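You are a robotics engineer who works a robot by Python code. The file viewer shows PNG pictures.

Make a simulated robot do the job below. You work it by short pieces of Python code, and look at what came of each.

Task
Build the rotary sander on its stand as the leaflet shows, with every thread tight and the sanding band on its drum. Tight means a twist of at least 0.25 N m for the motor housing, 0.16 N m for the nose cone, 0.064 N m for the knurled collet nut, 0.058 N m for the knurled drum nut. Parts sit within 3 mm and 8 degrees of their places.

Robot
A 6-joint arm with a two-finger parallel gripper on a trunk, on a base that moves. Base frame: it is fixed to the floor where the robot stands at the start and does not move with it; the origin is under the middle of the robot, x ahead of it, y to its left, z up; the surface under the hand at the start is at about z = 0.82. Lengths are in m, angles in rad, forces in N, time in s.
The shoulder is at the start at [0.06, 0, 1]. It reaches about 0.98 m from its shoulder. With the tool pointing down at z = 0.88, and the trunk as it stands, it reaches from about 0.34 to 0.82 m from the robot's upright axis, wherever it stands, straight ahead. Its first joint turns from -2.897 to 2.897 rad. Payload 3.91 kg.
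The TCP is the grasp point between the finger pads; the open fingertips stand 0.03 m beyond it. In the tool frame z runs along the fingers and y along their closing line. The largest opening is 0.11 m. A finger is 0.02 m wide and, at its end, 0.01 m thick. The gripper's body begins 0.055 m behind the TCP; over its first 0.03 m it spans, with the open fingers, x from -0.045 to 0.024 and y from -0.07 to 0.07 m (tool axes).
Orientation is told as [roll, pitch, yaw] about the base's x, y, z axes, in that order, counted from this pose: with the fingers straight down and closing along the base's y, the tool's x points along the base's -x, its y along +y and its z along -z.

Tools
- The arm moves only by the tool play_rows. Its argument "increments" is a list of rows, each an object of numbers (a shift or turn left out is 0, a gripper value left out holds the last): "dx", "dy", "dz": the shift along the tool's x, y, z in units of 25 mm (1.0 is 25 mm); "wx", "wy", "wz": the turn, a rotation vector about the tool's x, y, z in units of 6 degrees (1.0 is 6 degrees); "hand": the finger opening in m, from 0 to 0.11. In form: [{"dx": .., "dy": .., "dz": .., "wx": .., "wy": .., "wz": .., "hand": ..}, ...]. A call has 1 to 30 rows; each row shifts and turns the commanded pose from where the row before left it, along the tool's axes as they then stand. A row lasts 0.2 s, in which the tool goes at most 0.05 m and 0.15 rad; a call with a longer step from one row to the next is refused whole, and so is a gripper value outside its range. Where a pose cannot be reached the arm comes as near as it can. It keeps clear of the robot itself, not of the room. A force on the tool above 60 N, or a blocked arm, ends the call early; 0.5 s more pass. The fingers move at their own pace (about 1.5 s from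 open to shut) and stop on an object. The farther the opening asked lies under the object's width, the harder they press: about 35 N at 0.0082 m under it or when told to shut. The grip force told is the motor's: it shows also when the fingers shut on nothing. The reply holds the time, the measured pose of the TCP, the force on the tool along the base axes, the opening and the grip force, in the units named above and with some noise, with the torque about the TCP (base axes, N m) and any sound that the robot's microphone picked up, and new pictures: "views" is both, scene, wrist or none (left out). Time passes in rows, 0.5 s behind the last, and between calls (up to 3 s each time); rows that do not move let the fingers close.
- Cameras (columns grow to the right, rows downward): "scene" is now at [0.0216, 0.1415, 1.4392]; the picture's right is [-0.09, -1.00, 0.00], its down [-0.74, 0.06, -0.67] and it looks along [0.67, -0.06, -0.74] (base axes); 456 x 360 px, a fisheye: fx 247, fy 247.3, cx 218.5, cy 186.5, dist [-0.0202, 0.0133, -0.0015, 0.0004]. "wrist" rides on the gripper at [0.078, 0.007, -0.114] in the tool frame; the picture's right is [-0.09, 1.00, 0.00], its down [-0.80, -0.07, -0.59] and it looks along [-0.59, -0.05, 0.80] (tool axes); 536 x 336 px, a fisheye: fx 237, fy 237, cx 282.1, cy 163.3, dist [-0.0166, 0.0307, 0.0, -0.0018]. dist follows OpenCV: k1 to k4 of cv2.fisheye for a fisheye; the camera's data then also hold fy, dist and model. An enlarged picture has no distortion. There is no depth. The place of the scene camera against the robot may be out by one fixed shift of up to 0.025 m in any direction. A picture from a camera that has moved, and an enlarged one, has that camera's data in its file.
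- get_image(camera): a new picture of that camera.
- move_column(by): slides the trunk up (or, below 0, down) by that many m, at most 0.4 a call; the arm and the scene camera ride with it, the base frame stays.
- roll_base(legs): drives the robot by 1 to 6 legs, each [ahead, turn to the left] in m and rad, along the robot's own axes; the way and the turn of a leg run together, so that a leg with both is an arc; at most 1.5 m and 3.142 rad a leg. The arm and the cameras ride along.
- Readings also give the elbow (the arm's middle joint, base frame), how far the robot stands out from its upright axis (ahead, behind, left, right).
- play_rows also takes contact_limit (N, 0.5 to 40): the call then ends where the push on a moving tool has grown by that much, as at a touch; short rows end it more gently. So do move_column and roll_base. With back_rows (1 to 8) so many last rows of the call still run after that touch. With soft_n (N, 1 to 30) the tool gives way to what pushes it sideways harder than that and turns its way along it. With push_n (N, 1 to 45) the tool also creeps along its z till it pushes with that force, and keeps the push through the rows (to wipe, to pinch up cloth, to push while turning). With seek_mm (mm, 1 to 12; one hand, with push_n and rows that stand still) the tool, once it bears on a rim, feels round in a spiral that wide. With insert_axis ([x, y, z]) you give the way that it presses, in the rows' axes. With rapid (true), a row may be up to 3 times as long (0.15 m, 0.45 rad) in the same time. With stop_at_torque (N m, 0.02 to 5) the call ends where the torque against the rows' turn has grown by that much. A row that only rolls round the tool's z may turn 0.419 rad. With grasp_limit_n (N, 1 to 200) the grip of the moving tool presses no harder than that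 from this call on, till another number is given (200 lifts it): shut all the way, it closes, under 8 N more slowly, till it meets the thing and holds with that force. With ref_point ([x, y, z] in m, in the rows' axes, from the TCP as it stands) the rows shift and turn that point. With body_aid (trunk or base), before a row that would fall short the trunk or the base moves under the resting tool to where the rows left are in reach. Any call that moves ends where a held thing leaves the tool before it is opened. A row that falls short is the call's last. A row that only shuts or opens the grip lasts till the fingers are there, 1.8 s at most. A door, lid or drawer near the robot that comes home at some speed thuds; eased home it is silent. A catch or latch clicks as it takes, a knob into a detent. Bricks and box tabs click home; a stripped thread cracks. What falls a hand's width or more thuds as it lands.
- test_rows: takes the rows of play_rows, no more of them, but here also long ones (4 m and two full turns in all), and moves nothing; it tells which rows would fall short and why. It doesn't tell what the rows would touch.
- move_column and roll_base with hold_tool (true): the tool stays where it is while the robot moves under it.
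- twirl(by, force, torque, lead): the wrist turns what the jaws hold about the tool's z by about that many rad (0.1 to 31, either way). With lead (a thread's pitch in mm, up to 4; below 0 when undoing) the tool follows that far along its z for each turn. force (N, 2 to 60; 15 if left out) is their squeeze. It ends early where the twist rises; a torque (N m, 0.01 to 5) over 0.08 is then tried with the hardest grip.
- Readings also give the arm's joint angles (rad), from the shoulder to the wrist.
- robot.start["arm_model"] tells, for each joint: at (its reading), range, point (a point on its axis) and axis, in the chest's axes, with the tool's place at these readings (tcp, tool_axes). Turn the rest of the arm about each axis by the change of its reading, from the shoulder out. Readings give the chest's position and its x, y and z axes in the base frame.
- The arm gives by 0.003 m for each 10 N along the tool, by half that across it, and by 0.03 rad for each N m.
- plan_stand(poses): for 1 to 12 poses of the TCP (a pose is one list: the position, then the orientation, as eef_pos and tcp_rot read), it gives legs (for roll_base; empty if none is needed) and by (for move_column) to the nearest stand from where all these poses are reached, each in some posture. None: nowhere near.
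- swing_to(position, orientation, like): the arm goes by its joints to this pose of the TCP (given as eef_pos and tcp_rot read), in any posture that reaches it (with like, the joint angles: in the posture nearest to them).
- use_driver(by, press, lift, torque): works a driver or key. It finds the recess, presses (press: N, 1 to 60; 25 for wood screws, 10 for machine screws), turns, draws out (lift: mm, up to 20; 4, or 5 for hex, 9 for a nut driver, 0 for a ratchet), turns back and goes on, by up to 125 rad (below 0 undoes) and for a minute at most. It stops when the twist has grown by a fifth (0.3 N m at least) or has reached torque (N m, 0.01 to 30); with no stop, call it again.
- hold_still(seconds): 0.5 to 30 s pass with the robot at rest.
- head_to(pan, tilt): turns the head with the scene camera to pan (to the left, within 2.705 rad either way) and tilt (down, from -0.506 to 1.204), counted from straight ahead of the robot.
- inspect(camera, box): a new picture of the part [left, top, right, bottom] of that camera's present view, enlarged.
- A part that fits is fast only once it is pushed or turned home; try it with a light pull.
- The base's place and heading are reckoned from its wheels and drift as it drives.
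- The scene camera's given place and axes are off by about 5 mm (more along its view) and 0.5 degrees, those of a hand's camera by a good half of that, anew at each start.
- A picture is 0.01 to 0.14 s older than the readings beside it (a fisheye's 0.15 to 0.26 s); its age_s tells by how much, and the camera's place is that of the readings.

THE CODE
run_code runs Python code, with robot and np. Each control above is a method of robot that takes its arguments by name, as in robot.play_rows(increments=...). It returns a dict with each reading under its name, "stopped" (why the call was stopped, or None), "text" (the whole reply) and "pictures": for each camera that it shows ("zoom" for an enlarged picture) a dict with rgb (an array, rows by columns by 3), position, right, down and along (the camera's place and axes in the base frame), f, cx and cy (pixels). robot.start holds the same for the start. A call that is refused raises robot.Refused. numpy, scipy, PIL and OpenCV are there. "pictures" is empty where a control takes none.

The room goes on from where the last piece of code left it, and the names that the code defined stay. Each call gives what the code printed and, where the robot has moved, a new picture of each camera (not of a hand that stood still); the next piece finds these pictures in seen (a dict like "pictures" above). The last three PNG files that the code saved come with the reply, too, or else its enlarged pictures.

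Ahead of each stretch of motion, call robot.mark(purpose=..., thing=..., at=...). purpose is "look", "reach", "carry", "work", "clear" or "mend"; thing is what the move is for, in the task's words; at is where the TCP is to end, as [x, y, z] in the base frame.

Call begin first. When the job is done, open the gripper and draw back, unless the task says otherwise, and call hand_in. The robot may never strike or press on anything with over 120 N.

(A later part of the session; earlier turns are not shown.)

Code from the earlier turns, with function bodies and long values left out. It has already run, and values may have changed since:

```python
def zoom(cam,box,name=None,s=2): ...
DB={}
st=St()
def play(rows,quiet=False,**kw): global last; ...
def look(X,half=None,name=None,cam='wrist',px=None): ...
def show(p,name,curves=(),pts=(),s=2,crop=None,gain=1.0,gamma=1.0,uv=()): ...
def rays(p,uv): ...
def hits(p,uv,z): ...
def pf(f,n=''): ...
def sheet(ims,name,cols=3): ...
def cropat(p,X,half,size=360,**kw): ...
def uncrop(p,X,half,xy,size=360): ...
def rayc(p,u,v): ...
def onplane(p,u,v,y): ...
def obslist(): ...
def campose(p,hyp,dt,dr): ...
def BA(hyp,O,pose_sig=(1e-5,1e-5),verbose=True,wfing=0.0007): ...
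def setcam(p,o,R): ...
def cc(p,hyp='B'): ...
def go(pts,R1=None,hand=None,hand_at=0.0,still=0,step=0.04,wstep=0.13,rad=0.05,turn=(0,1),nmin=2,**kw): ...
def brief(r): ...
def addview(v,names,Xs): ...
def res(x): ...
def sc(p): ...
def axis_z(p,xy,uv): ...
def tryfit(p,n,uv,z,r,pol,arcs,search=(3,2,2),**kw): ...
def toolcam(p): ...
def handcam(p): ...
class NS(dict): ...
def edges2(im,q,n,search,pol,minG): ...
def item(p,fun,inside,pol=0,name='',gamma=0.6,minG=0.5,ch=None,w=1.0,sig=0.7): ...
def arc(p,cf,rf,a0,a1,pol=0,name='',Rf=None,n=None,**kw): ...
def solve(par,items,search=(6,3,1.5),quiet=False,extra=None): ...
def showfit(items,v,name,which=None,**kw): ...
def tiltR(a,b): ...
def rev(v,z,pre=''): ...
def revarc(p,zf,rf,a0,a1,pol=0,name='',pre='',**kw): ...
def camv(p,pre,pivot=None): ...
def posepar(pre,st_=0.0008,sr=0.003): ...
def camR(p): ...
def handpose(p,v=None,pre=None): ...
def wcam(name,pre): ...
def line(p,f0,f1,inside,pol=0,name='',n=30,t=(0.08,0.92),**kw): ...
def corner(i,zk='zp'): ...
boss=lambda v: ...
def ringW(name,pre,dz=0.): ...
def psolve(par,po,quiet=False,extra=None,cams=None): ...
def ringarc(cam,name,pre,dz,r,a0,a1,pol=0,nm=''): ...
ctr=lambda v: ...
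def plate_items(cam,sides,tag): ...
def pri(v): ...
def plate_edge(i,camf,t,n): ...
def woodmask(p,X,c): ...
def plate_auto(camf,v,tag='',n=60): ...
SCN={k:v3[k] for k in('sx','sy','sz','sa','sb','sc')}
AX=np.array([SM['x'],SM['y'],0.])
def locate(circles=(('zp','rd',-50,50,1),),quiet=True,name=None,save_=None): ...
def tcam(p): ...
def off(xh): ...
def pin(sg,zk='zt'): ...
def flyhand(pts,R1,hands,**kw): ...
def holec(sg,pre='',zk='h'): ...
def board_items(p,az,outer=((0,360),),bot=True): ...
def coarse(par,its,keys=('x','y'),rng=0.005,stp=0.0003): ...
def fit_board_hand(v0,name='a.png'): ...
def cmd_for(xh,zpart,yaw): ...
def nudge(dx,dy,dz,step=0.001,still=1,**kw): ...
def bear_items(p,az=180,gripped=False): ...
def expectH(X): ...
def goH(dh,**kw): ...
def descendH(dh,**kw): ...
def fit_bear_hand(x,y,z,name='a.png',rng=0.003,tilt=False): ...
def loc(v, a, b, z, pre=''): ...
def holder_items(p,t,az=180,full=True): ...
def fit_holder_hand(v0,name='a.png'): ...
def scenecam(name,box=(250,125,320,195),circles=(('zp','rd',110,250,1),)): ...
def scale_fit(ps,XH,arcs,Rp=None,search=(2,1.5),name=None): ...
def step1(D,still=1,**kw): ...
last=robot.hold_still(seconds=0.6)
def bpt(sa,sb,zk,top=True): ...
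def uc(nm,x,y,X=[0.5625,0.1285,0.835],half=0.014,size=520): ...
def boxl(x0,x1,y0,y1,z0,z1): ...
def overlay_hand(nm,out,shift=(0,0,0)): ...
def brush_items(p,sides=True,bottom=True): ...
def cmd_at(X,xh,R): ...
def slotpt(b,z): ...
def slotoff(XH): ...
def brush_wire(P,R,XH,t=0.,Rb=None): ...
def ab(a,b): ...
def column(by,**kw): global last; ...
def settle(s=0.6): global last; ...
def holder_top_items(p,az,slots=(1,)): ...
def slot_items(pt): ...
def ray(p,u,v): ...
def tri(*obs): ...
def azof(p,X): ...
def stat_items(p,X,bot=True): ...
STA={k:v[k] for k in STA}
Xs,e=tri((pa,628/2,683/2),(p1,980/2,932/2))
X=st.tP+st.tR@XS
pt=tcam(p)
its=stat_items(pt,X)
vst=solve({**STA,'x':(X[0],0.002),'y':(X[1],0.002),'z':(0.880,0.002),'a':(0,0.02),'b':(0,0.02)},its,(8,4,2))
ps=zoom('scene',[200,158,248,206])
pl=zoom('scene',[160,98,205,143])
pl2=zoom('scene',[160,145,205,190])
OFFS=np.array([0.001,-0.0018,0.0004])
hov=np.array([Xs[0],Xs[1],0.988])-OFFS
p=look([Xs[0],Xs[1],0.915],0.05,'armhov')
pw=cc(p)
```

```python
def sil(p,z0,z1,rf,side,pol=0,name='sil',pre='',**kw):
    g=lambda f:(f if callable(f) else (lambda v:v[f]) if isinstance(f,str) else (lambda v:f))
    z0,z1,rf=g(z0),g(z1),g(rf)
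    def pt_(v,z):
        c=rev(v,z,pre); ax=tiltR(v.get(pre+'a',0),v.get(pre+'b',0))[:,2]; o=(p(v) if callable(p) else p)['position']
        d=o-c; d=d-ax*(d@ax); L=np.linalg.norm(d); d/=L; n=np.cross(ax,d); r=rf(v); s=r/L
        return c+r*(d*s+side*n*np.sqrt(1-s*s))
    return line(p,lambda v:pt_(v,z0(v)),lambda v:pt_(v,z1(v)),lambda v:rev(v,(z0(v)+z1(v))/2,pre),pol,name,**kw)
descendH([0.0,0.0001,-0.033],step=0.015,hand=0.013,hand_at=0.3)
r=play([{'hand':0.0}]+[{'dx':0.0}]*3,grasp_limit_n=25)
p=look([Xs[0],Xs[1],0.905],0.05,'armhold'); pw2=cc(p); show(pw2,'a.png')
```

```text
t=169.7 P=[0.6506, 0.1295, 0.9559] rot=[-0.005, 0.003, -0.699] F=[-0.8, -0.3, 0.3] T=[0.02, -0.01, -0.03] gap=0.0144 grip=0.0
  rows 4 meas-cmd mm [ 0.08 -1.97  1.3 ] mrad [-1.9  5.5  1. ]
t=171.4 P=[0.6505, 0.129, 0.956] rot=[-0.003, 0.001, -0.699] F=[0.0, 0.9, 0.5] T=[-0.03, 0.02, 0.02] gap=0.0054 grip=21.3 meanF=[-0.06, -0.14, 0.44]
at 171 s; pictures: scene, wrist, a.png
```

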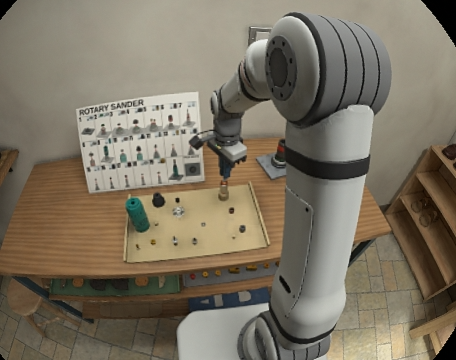

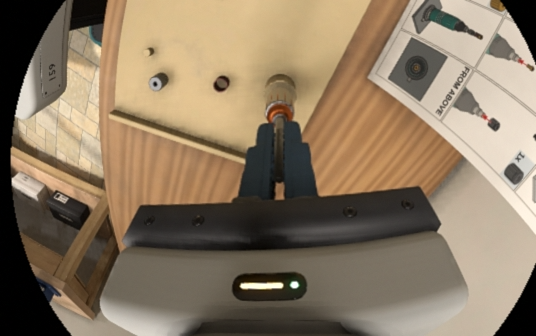

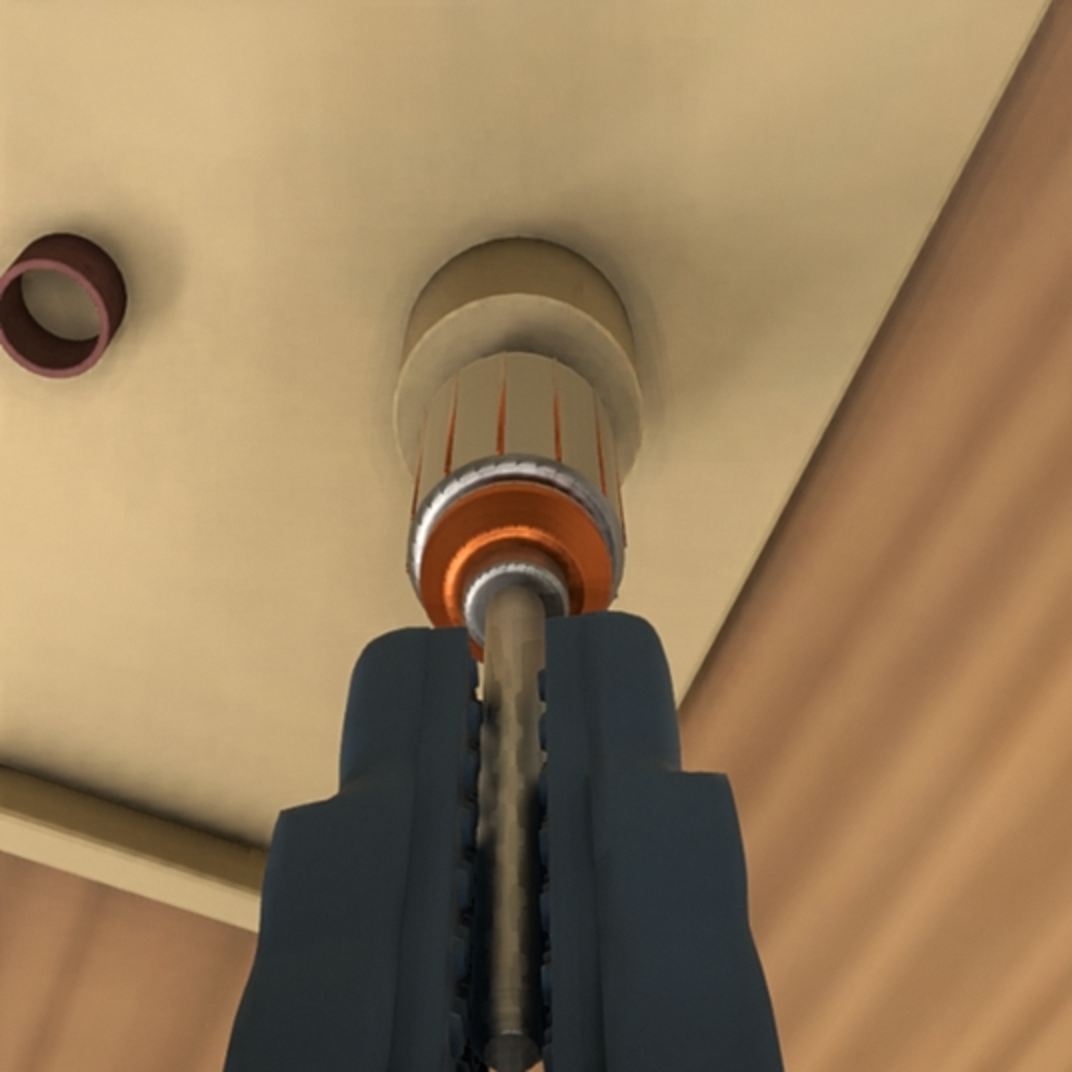

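```python
a=azof(pw2,Xs); k=dict(gamma=0.8,minG=0.3)
its=[revarc(pw2,0.0,'rh',a-60,a+60,0,'hb',**k),revarc(pw2,'hh','rh',a-80,a+80,0,'ht',**k)]
vh_=solve(dict(x=(0.6508,0.003),y=(0.129,0.003),z=0.828,rh=(0.016,0.001),hh=(0.0256,0.002)),its,(10,5,2))
def arm_items(p,X):
    a=azof(p,X); k=dict(gamma=0.8,minG=0.3)
    return [revarc(p,'z0','rr',a-45,a+45,0,'r0',**k),revarc(p,'z1','rr',a-70,a+70,0,'r1',**k),revarc(p,'z2','rw',a-75,a+75,0,'w',ch=[1,0,-1],minG=0.5),
      sil(p,'z0','z1','rr',1,0,t=(0.5,0.95),**k),sil(p,'z0','z1','rr',-1,0,t=(0.5,0.95),**k),revarc(p,'z3','rs',a-70,a+70,0,'sh',n=12,**k)]
def pix(p,u,v,z): 
    o,d=ray(p,u/2,v/2); return o+d*(z-o[2])/d[2]
def zat(p,u,v,X,r):  # height at which the ray meets the near side of a cylinder
    o,d=ray(p,u/2,v/2); A=d[0]**2+d[1]**2; w=o[:2]-np.array(X[:2]); B=2*(w@d[:2]); C=w@w-r*r; t=(-B-np.sqrt(max(B*B-4*A*C,0)))/(2*A); return (o+d*t)[2]
C0=[vh_.x,vh_.y]
z0=zat(pw2,518,351,C0,0.012); z1=zat(pw2,516,454,C0,0.012); z2=zat(pw2,516,482,C0,0.0105); z3=zat(pw2,515,585,C0,0.003); print(z0,z1,z2,z3)
its2=arm_items(pw2,C0)
va=solve(dict(x=vh_.x,y=vh_.y,z=0.828,rr=(0.012,0.001),rw=(0.0105,0.001),rs=0.003,z0=(z0-0.828,0.003),z1=(z1-0.828,0.003),z2=(z2-0.828,0.003),z3=(z3-0.828,0.003),a=(0,0.005),b=(0,0.005)),its2,(6,3,2))
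showfit(its2,va,'a.png')
Xt,e=tri((pw2,513/2,1052/2),(pw,519/2,917/2)); print(Xt,e)
o,d=ray(pw2,513/2,1052/2); print(o+d*(0.9743-o[2])/d[2])
```

```text
x=648.40(0.05)  y=130.31(0.05)  rh=15.99(0.05)  hh=25.75(0.12)
   hb 46/46 m-0.02 s0.14; ht 61/62 m0.02 s0.18
0.8633908159895207 0.8963585567682604 0.9001596396286295 0.908509511757632
rr=11.94(0.05)  rw=10.03(0.07)  z0=35.20(0.47)  z1=70.46(0.85)  z2=70.99(0.85)  z3=80.40(0.89)  a=-0.63(3.61)  b=2.17(3.49)
   r0 34/35 m0.04 s0.37; r1 34/54 m-0.02 s0.70; w 58/58 m0.04 s0.41; sil 30/30 m0.31 s0.20; sil 28/30 m-0.25 s0.32; sh 12/12 m0.08 s0.32
[0.6512 0.1283 0.9736] [array([-0.1, -0. ]), array([0.1, 0. ])]
[0.6508 0.1287 0.9743]
at 171 s; pictures: a.png
```

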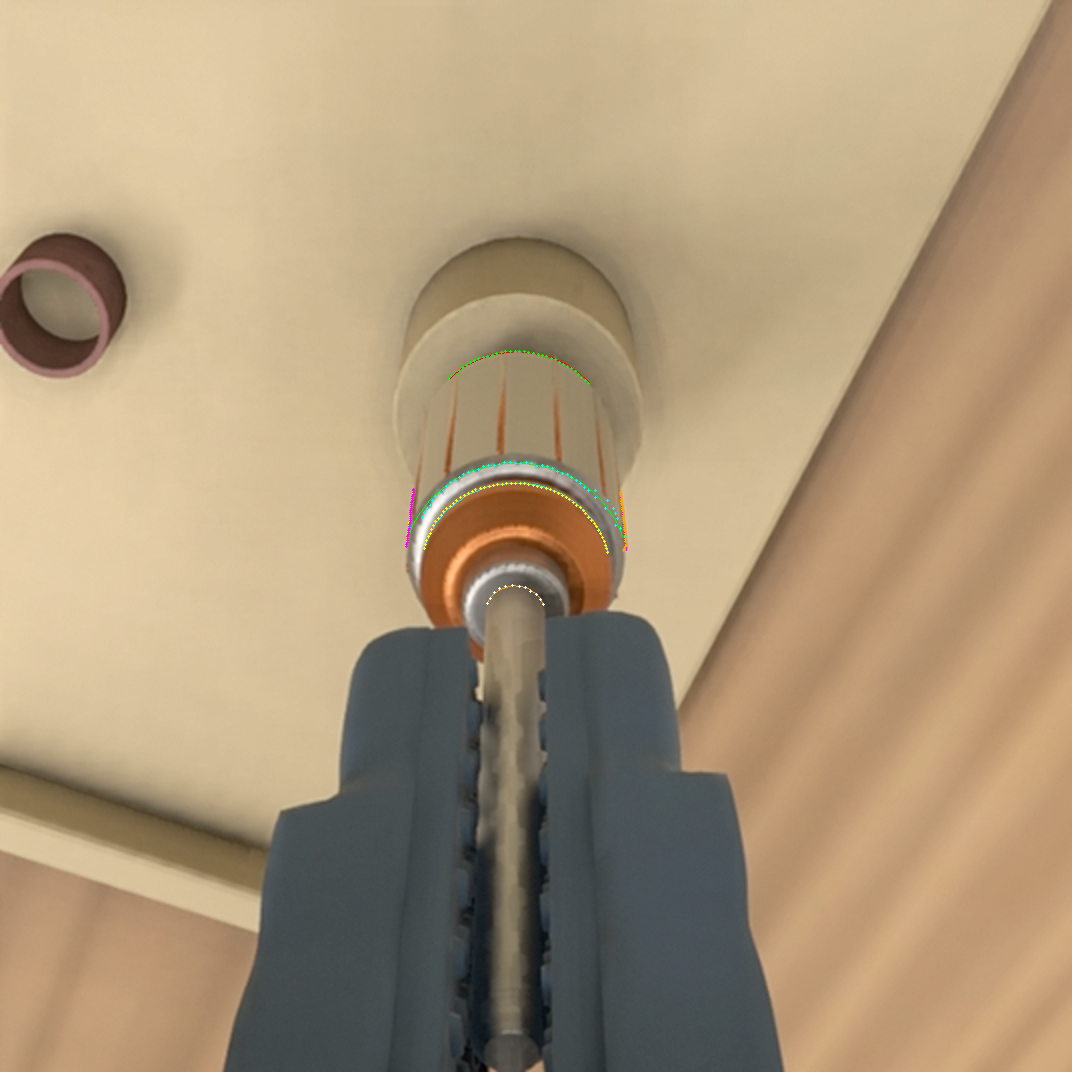

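```python
ARM={k:va[k] for k in ('rr','rw','rs','z0','z1','z2','z3')}
XA=expectH([vh_.x,vh_.y,0.828]); print(XA*1000)
OFFS=np.array([0.0015,-0.0019,0.0])
tgt=cmd_at([0.8558,-0.0369,0.9450],XA,st.R); print(tgt)
robot.mark(purpose='carry',thing='armature',at=[float(x) for x in tgt-[0,0,0.078]])
go([st.P+[0.0005,-0.0004,0.034]],step=0.012,contact_limit=8) if False else None
Ps=[st.P+[0.0006,-0.0005,0.034]]
go([st.P+[0.001,-0.0008,0.11],tgt+[-0.03,0.02,0.012],tgt],still=4,rad=0.05,step=0.03)
locate()
p=look(st.tP+st.tR@(XA+[0,0,0.05]),0.05,'armhov2'); show(p,'a.png')
ps=scenecam('s_arm',(240,92,330,182)); show(ps,'b.png')
```

```text
[  -2.3223    0.0356 -128.0029]
[ 0.8561 -0.0365  1.073 ]
t=175.3 P=[0.8579, -0.0363, 1.0738] rot=[-0.003, 0.001, -0.699] F=[-0.5, 0.6, -1.4] T=[-0.02, -0.01, 0.01] gap=0.0054 grip=21.3 meanF=[0.09, 0.09, -1.78]
  rows 19 meas-cmd mm [1.85 0.22 0.8 ] mrad [-1.7  2.7  1. ]
true [ 858.46  -38.33 1074.92] -cmd [ 2.41 -1.81  1.92] [2.2 3.1 3.5] -meas [ 0.56 -2.03  1.12] [3.9 0.4 2.5] -A [-0.34 -1.38  0.66] [ 1.6 -0.5  2.1] n 248
at 175 s; pictures: scene, wrist, a.png, b.png
```

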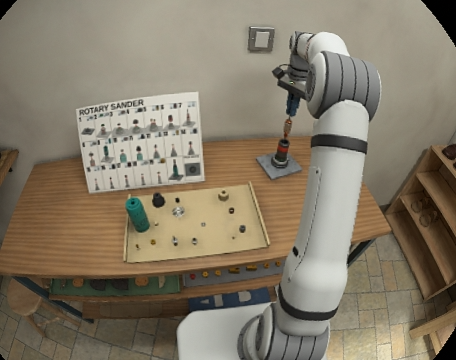

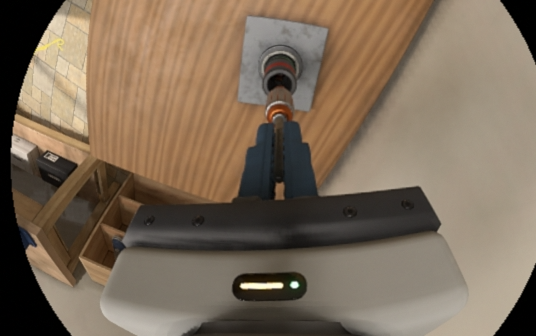

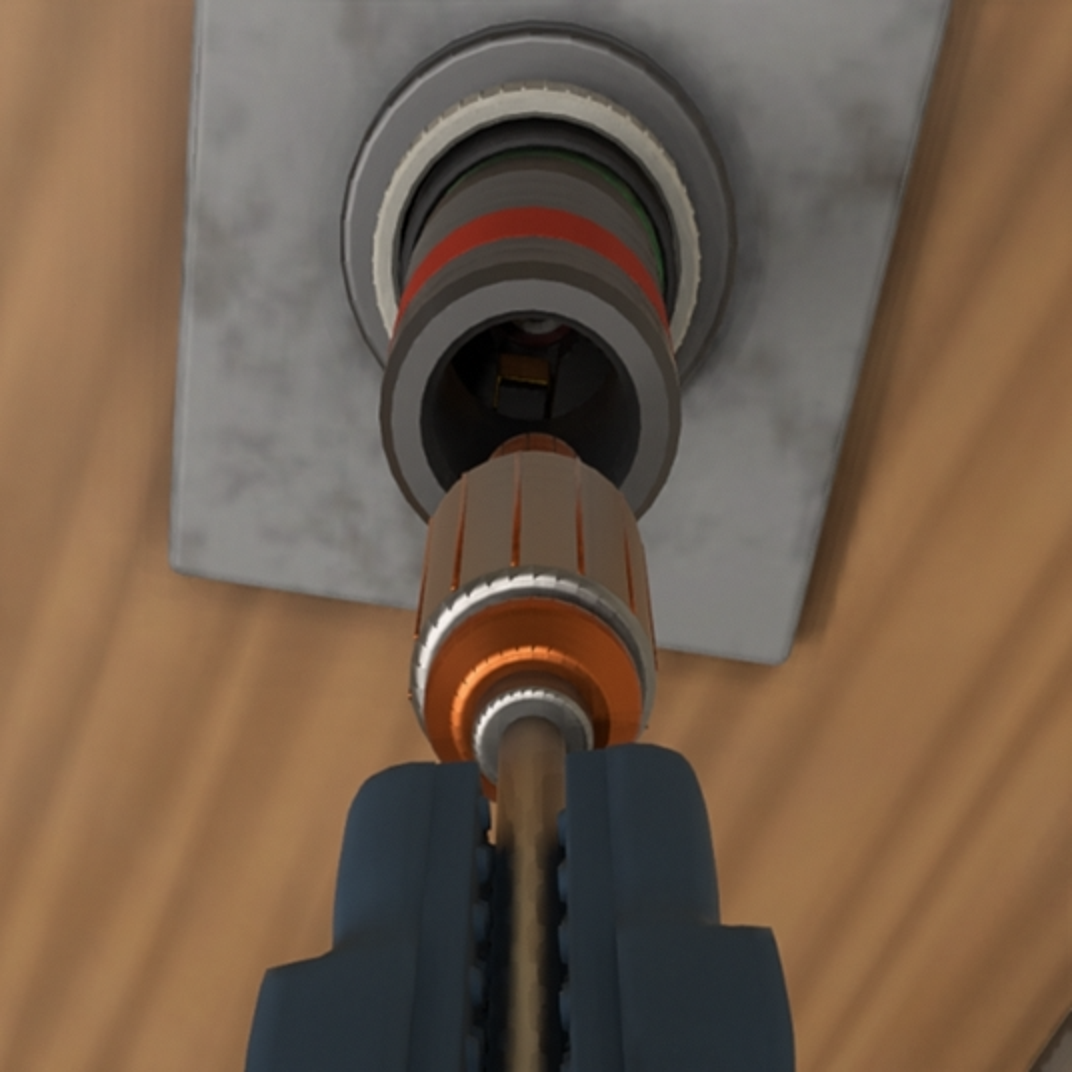

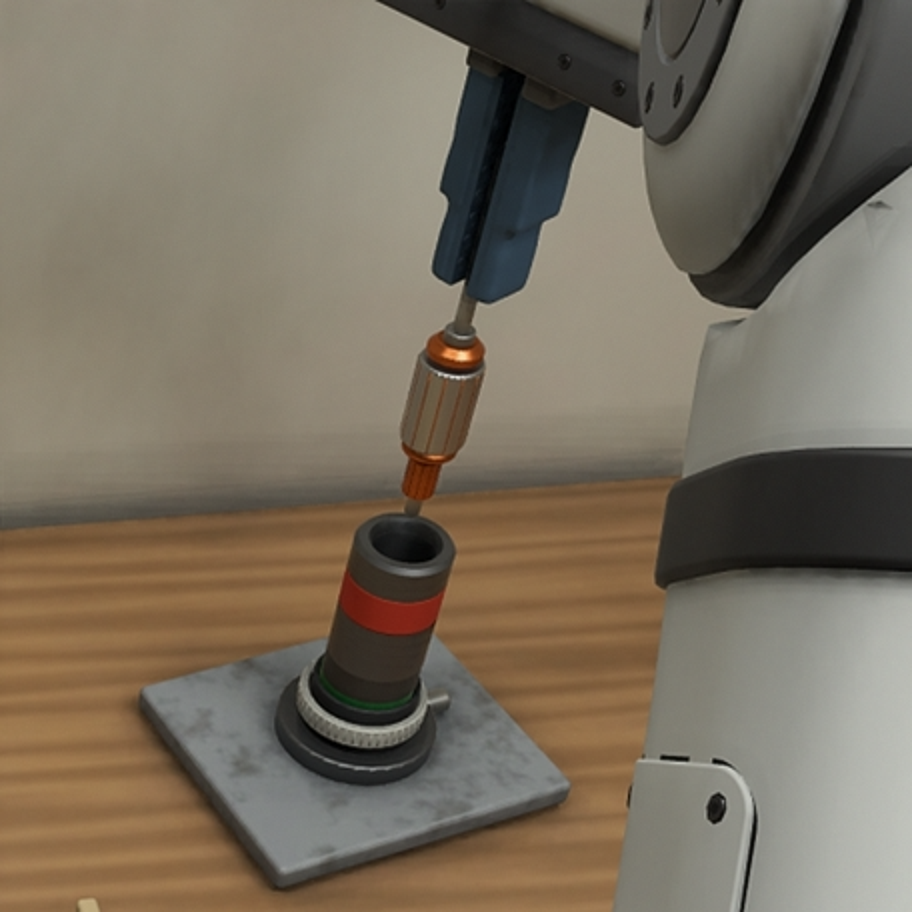

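```python
ps=scenecam('s_arm2',(250,104,326,180)); pt=tcam(DB['armhov2'])
k=dict(gamma=0.8,minG=0.3)
# stator in both
X=np.array([vst.x,vst.y,vst.z])
sits=stat_items(pt,X,bot=False)
vst2=solve({**STA,'x':(X[0],0.002),'y':(X[1],0.002),'z':(X[2],0.002),'a':0,'b':0},sits,(6,3,2))
sits=[sil(ps,0.030,0.052,'ro',s,0,**k) for s in(-1,1)]+[revarc(ps,'h','ri',0,360,1,'in',**k)]
vss=solve({**STA,'x':(vst2.x,0.0003),'y':(vst2.y,0.002),'z':(vst2.z,0.002),'a':0,'b':0},sits,(4,2))
X0=st.tP+st.tR@XA
def arm_items2(pt,ps):
    its=arm_items(pt,X0); its=[its[i] for i in (0,2,3,4,5)]
    its+=[sil(ps,'z0','z1','rs2',s,0,'rot',n=20,**k) for s in(-1,1)]+[sil(ps,0.014,0.026,'rc',s,0,'com',n=10,ch=[1,0,-1],minG=0.5) for s in(-1,1)]+[sil(ps,0.084,0.094,'rsh',s,0,'sh',n=8,**k) for s in(-1,1)]
    return its
its=arm_items2(pt,ps)
va=solve({**ARM,'x':(X0[0],0.003),'y':(X0[1],0.003),'z':(X0[2],0.0015),'a':(0.01,0.03),'b':(0.01,0.03),'rs2':(0.012,0.0005),'rc':(0.006,0.001),'rsh':(0.003,0.0003)},its,(6,3,2))
showfit(its,va,'a.png',which=pt); showfit(its,va,'b.png',which=ps,crop=(130,60,330,300),s=4)
for z in (0,0.035,0.07,0.146): print(z,(rev(va,z)-[vst2.x,vst2.y,0])*1000, st.tR.T@(rev(va,z)-st.tP)*1000)
```

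```text
x=855.70(0.04)  y=-37.22(0.04)  z=878.48(0.25)
   in 103/140 m0.11 s0.25; top 62/62 m-0.13 s0.12; ch 45/46 m0.14 s0.25; band1 46/46 m0.21 s0.14; band0 46/46 m-0.34 s0.12
x=863.99(1.30)  y=-37.32(0.14)  z=872.20(0.94)
   sil 30/30 m-0.03 s0.11; sil 30/30 m-0.01 s0.14; in 120/140 m0.05 s0.32
x=856.56(0.09)  y=-36.44(0.09)  z=946.46(0.21)  a=6.00(1.40)  b=-0.75(1.30)  rs2=10.91(0.06)  rc=6.47(0.14)  rsh=4.32(0.11)
   r0 30/35 m0.01 s0.60; w 58/58 m-0.07 s0.30; sil 28/30 m0.35 s0.34; sil 22/30 m-0.22 s0.64; sh 12/12 m0.26 s0.22; rot 16/20 m0.03 s0.55; rot 18/20 m-0.04 s0.34; com 8/10 m-0.13 s0.30; com 1/10 m2.39 s0.54; sh 8/8 m-0.05 s0.06; sh 4/8 m1.03 s0.74
0 [  0.853    0.7831 946.4559] [  -2.1878    0.2686 -128.4715]
0.035 [  0.8266   0.5731 981.4553] [ -2.2065   0.0798 -93.472 ]
0.07 [   0.8001    0.363  1016.4546] [ -2.2253  -0.1089 -58.4725]
0.146 [   0.7428   -0.0932 1092.4532] [-2.266  -0.5187 17.5264]
at 175 s; pictures: a.png, b.png
```

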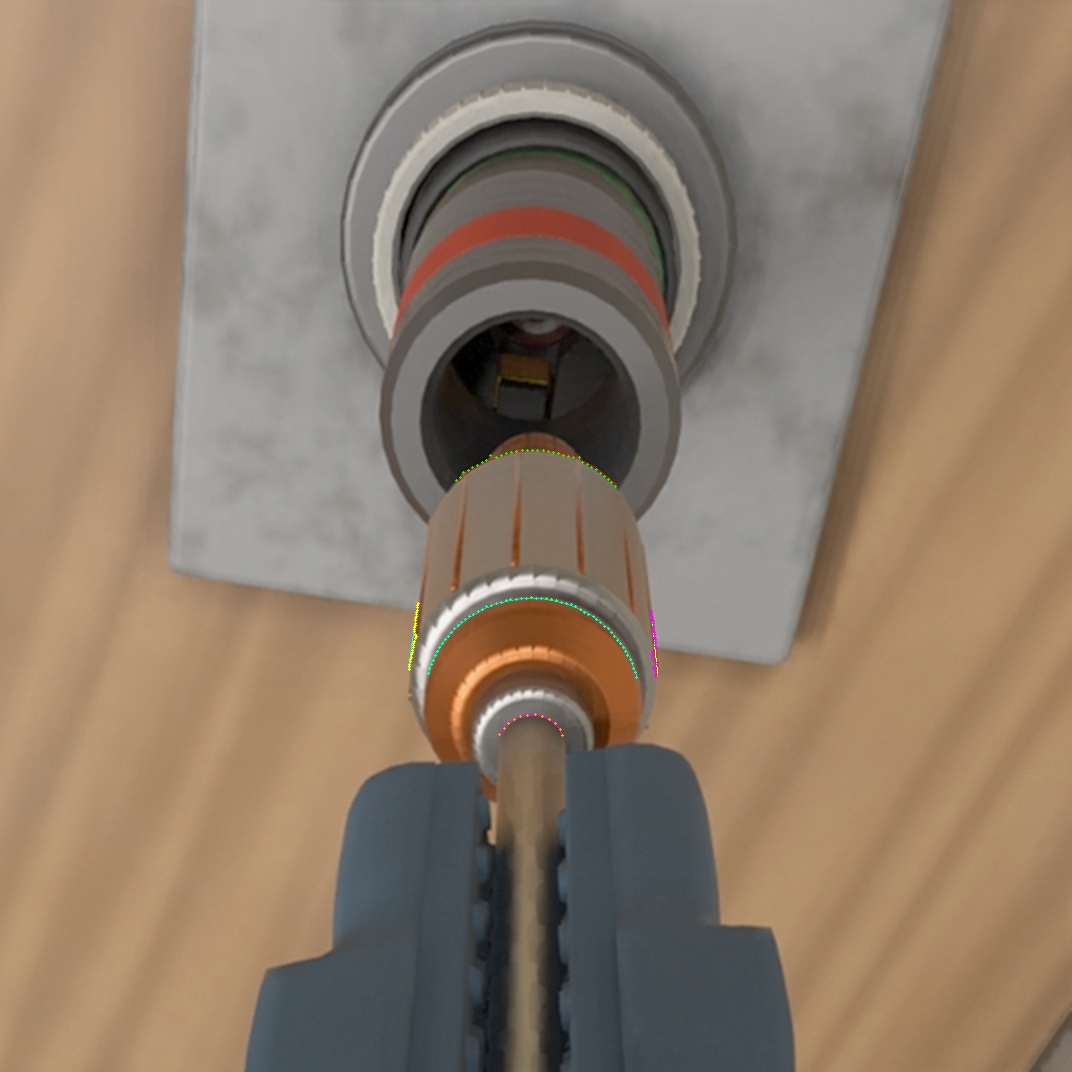

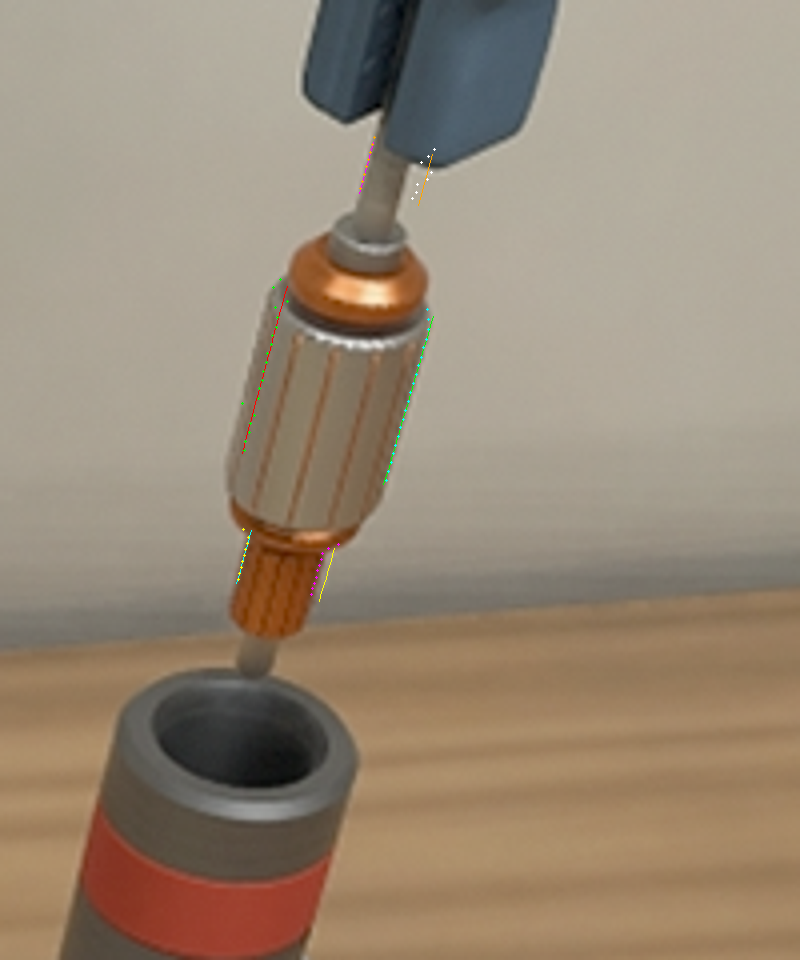

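```python
print(SCN, ps['position'], last['chest position'])
def lat(p,uv,X):  # nearest point of the pixel's ray to the vertical through X: sideways offset and height
    o,d=ray(p,*uv); w=np.array(X[:2])-o[:2]; t=(w@d[:2])/(d[:2]@d[:2]); Q=o+d*t; return (Q-np.r_[X[:2],0])*1000
for nm,uv in dict(tip=(253,660),com=(276,580),rot=(328,410),sh=(386,185),stator=(239,738)).items():
    print(nm,lat(ps,(130+uv[0]/4-0.4,60+uv[1]/4-0.4),[vst2.x,vst2.y]))
its=[sil(ps,'z0','z1',0.012,s,0,'rot',n=20,**k) for s in(-1,1)]+[sil(ps,0.012,0.024,0.0058,s,0,'com',n=10,ch=[1,0,-1],minG=0.5) for s in(-1,1)]+[sil(ps,0.083,0.090,0.003,s,0,'sh',n=8,**k) for s in(-1,1)]
vb=solve({**ARM,'x':X0[0],'y':(X0[1]+0.0012,0.003),'z':X0[2]-0.002,'a':(0.0,0.03),'b':0.0},its,(2,1.5))
showfit(its,vb,'b.png',which=ps,crop=(130,60,330,300),s=4)
```

```text
{'sx': np.float64(-0.003993728396694559), 'sy': np.float64(0.011193013856799957), 'sz': np.float64(-0.0015364547574839673), 'sa': np.float64(-0.013333774520941612), 'sb': np.float64(-0.004119413148657683), 'sc': np.float64(-0.009080497498803956)} [0.1561 0.0356 1.4352] [0.1771, -0.0998, 1.0003]
tip [  0.1833   1.8068 948.7277]
com [  0.1661   1.6334 964.0776]
rot [  0.0858   0.8344 995.4037]
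sh [   0.1363    1.3348 1033.8138]
stator [  0.0727   0.7053 933.6748]
y=-35.83(0.09)  a=-3.86(1.57)
   rot 20/20 m-0.10 s0.11; rot 20/20 m-0.04 s0.10; com 10/10 m0.09 s0.04; com 10/10 m0.08 s0.09; sh 8/8 m0.16 s0.19; sh 8/8 m0.08 s0.12
at 175 s; pictures: b.png
```

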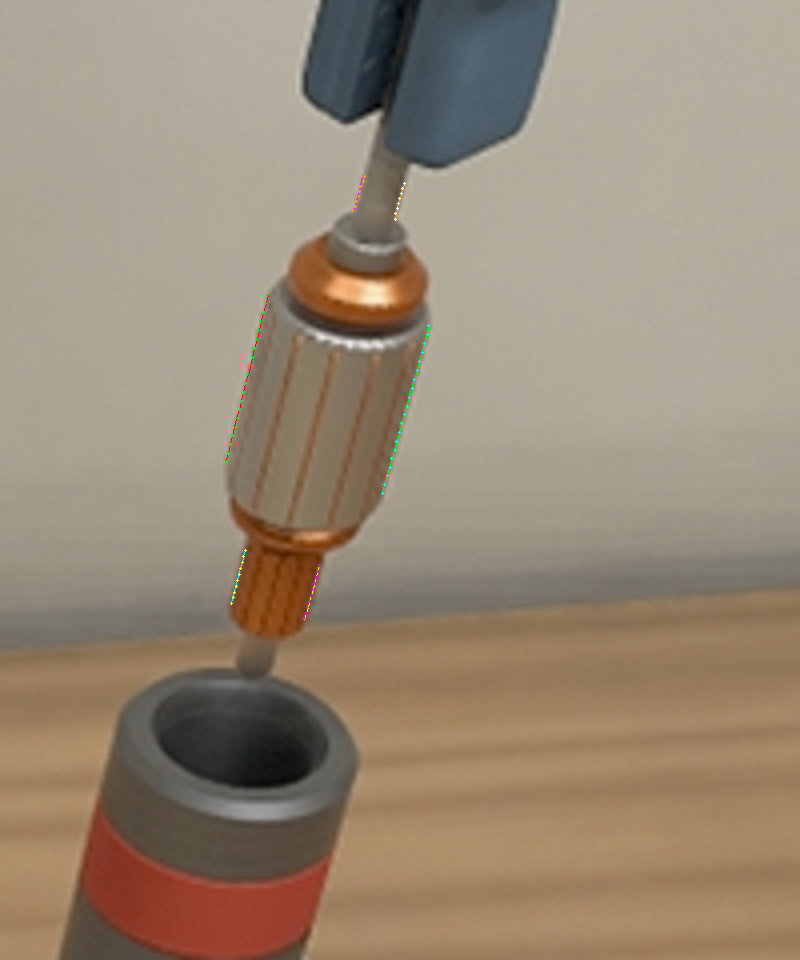

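```python
XA=st.tR.T@(rev(va,0)-st.tP)
go([st.P+[-0.0001,-0.0003,-0.010],st.P+[-0.0001,-0.0003,-0.069]],step=0.012,still=4,contact_limit=6,rad=0.003)
locate(); off(XA)
p=look(st.tP+st.tR@(XA+[0,0,0.06]),0.04,'armin'); show(p,'a.png',gamma=0.8)
```

```text
t=179.3 P=[0.8569, -0.0374, 1.0046] rot=[-0.003, 0.001, -0.699] F=[0.1, -0.5, -1.9] T=[0.0, 0.02, -0.02] gap=0.0054 grip=21.1 meanF=[-0.02, 0.02, -1.68]
  rows 13 meas-cmd mm [ 0.95 -0.58  0.6 ] mrad [-1.7  2.7  1. ]
true [ 858.1   -38.77 1004.84] -cmd [ 2.14 -1.95  0.84] [1.6 3.  3.4] -meas [ 1.2  -1.37  0.24] [3.2 0.3 2.4] -A [-0.65  0.49  2.36] [0.2 0.4 3.5] n 241
  part - axis: 0.40 -0.58  z 876.38
at 179 s; pictures: scene, wrist, a.png
```

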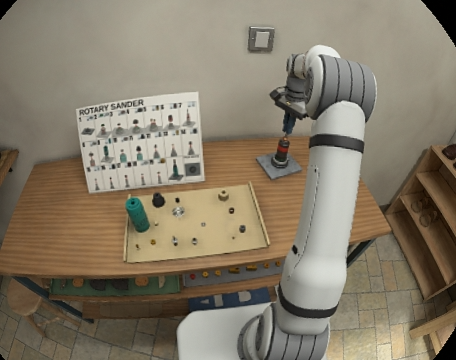

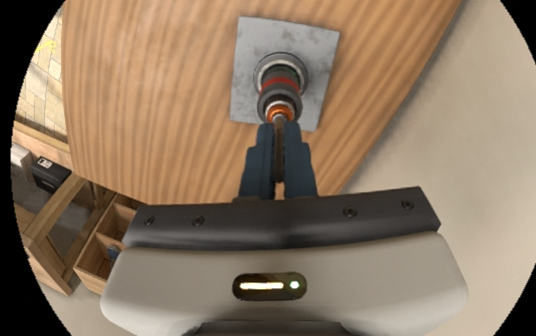

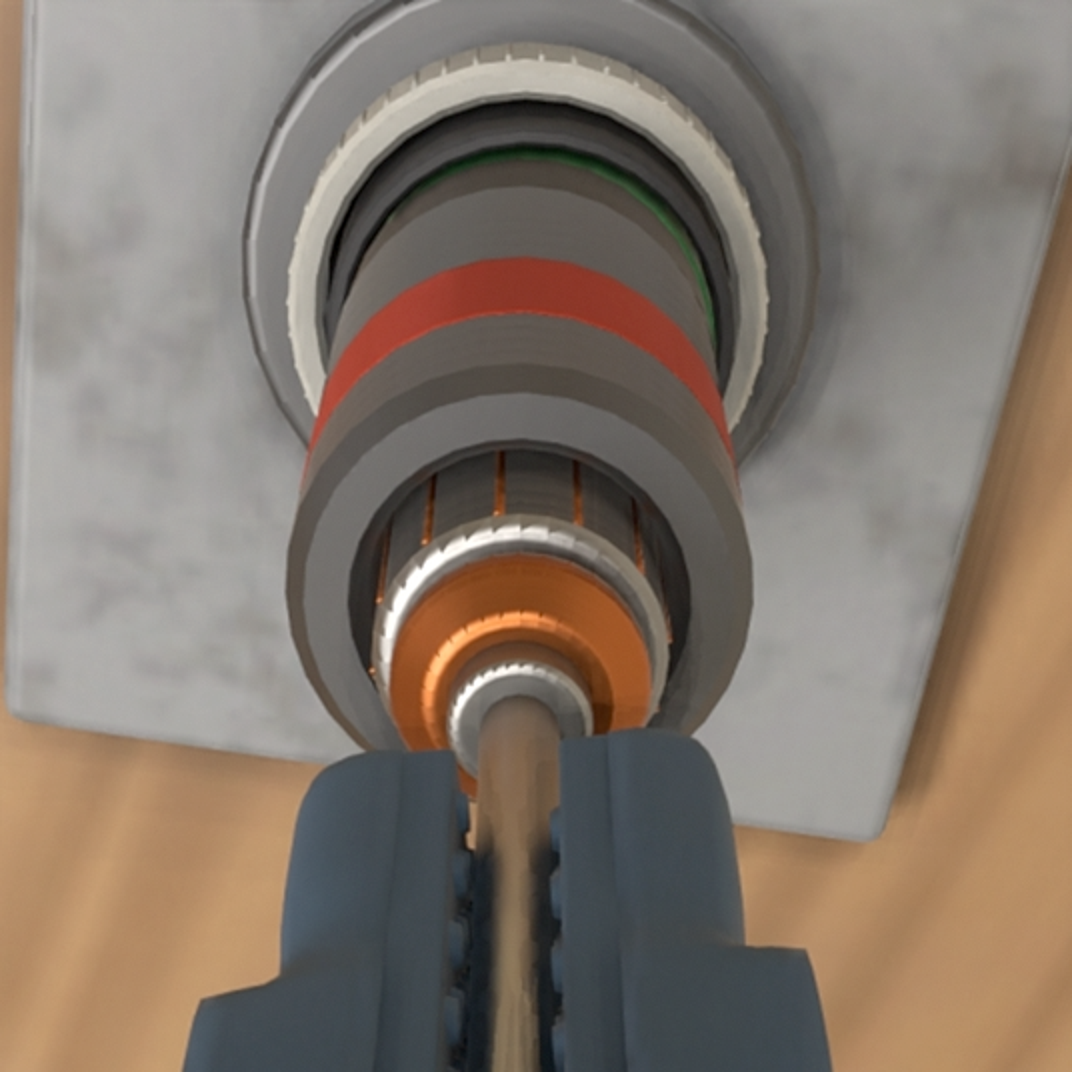

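```python
P0=st.P.copy()
r=go([st.P+[-0.0002,0.0003,-0.003],st.P+[-0.0002,0.0003,-0.015]],step=0.002,still=3,contact_limit=4,rad=0.001)
print(r['stopped'])
if r['stopped']: settle(0.6)
locate(); off(XA)
p=look(st.tP+st.tR@(XA+[0,0,0.06]),0.04,'armin2'); show(p,'a.png',gamma=0.8)
```

```text
t=181.8 P=[0.8569, -0.0388, 0.9942] rot=[-0.003, 0.001, -0.699] F=[-0.2, 0.8, -1.7] T=[0.01, -0.01, 0.0] gap=0.0054 grip=21.6 STOP:stopped in row 10: the force on the tool changed by as much as was asked; the commanded pose now lies on the row's line, as far along as the tool got
  rows 14 meas-cmd mm [ 1.15 -2.28 -0.  ] mrad [-1.7  2.7  1. ]
stopped in row 10: the force on the tool changed by as much as was asked; the commanded pose now lies on the row's line, as far along as the tool got
t=182.4 P=[0.857, -0.0388, 0.9943] rot=[-0.003, 0.001, -0.699] F=[0.2, 0.6, -2.8] T=[-0.02, 0.0, 0.02] gap=0.0054 grip=21.3 meanF=[-0.25, -0.16, -1.77]
true [857.94 -38.57 994.08] -cmd [ 2.19 -2.05 -0.12] [1.7 2.7 3.3] -meas [ 0.94  0.23 -0.22] [3.3 0.  2.3] -A [ 0.41 -0.57  1.27] [-1.4  0.4  2.6] n 240
  part - axis: 0.28 -0.37  z 865.62
at 182 s; pictures: scene, wrist, a.png
```

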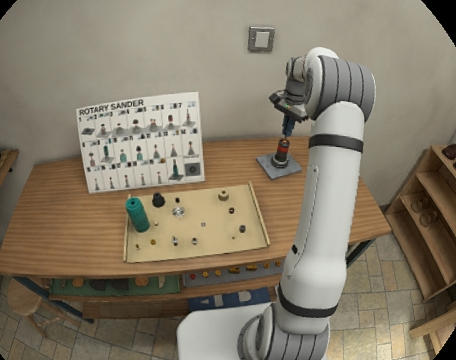

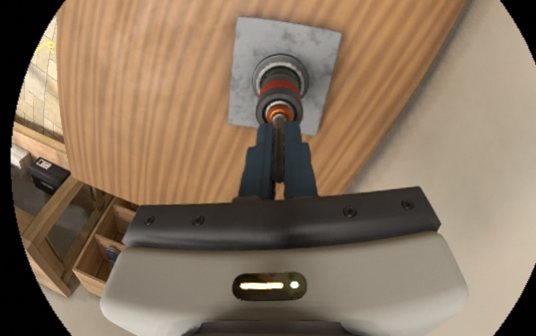

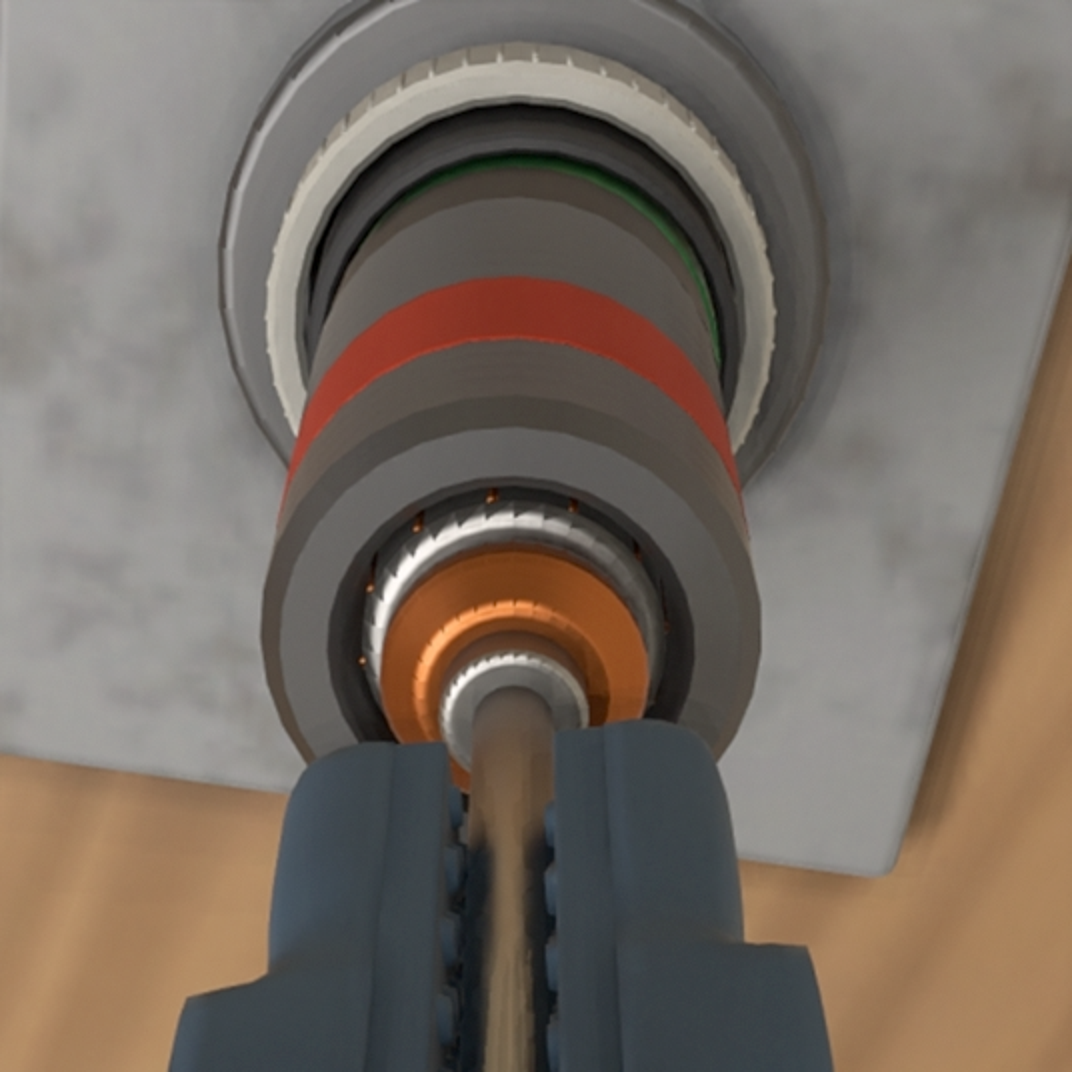

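```python
robot.mark(purpose='clear',thing='armature',at=[float(x) for x in st.P+[0,0,0.06]])
r=play([{'hand':0.016}]+[{'dx':0.0}]*2)
locate()
p=look(st.tP+st.tR@(XA+[0,0,0.09]),0.05,'armrel'); pt=tcam(p)
X0=st.tP+st.tR@XA
its=arm_items(pt,X0); its=[its[2],its[5]]+[sil(pt,0.085,0.14,'rs',s,0,'sh',n=20,gamma=0.8,minG=0.3) for s in(-1,1)]
vA=solve({**ARM,'x':(AX[0],0.0004),'y':(AX[1],0.0004),'z':(0.864,0.003),'a':(0,0.01),'b':(0,0.01)},its,(10,5,2)); showfit(its,vA,'a.png')
ps=scenecam('s_arm3',(250,104,326,180)); show(ps,'b.png',curves=[np.array([rev(vA,0.08),rev(vA,0.146)])],crop=(100,60,356,400),s=3)
```

```text
t=183.4 P=[0.8556, -0.0377, 0.9938] rot=[-0.003, 0.001, -0.699] F=[-0.1, 0.0, -0.6] T=[0.01, -0.02, -0.05] gap=0.0156 grip=0.0 meanF=[-0.01, 0.05, -0.67]
true [857.67 -38.58 993.89] -cmd [ 1.91 -2.05 -0.32] [0.6 5.5 3.3] -meas [ 2.07 -0.88  0.09] [2.2 2.8 2.3] -A [-0.18 -0.22 -0.09] [-1.4  1.7  1.2] n 228
x=856.27(0.35)  y=-37.48(0.36)  z=864.76(0.65)  a=-1.00(4.34)  b=4.90(4.29)
   w 58/58 m0.02 s0.28; sh 12/12 m-0.32 s0.28; sh 19/20 m0.08 s0.28; sh 20/20 m0.06 s0.25
at 183 s; pictures: scene, wrist, a.png, b.png
```

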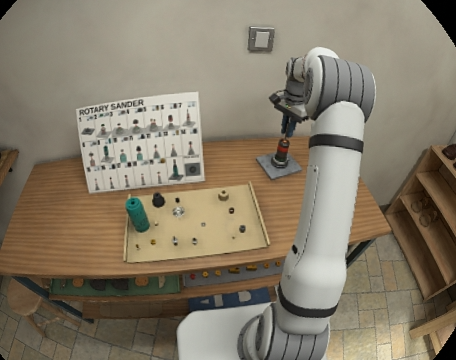

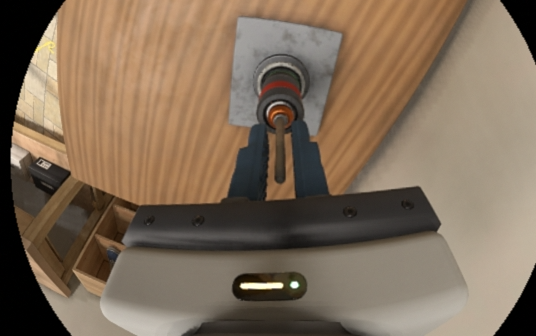

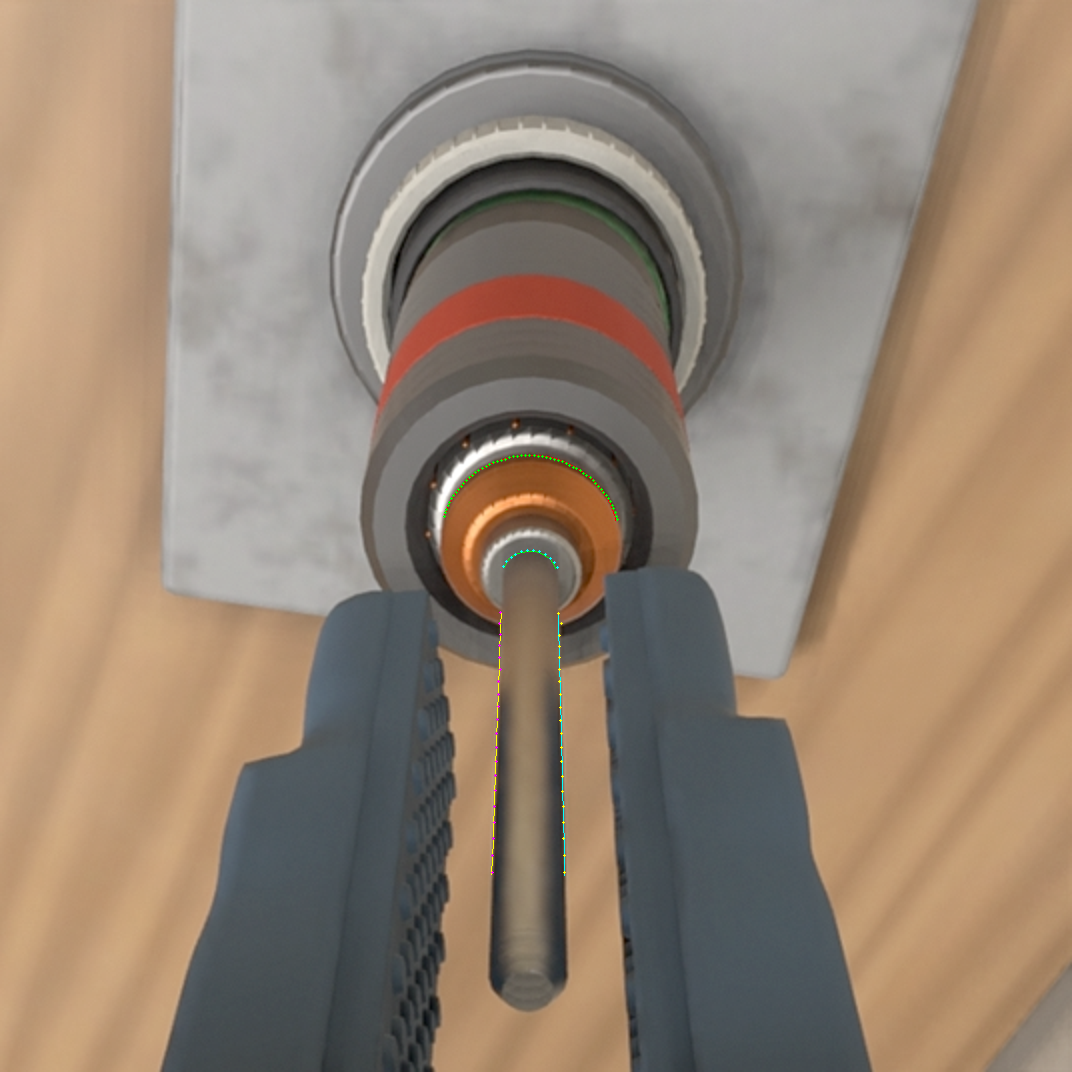

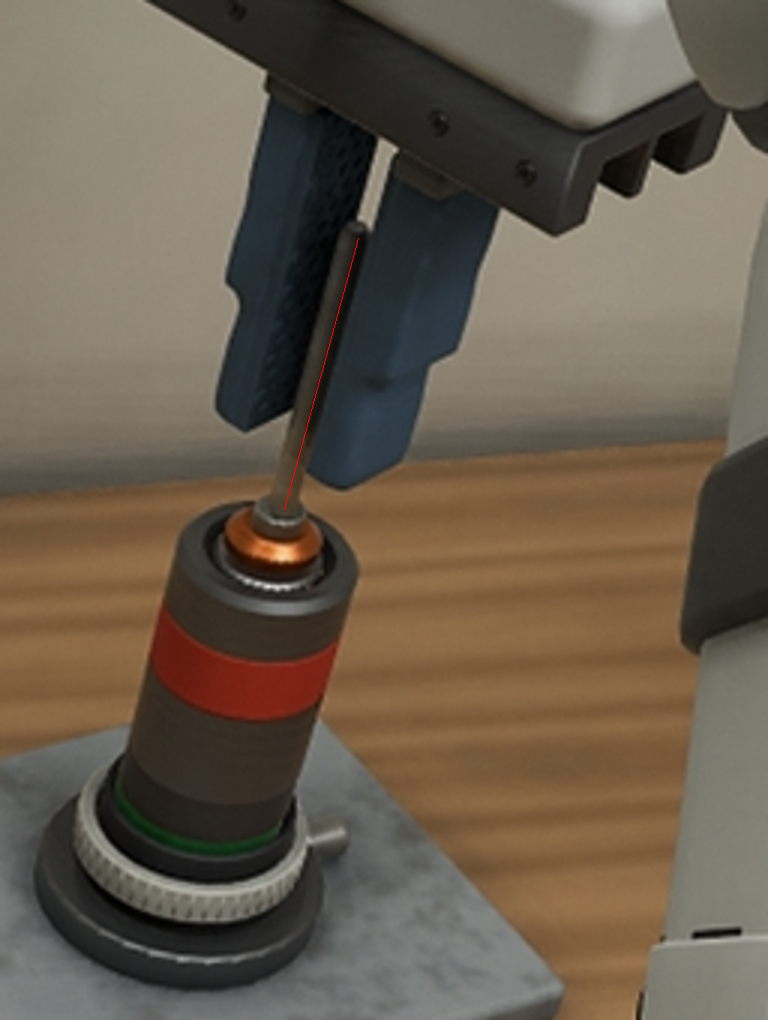

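```python
pl=zoom('scene',[80,130,135,175]); show(pl,'a.png',s=2)
ims=[show(DB[n],None,s=1) for n in ('w2fan','w3fan','w4fan','w5fan')]; sheet(ims,'b.png',2)
ps2=zoom('scene',[118,185,194,245]); show(ps2,'c.png',s=2)
```

```text
at 183 s; pictures: a.png, b.png, c.png
```

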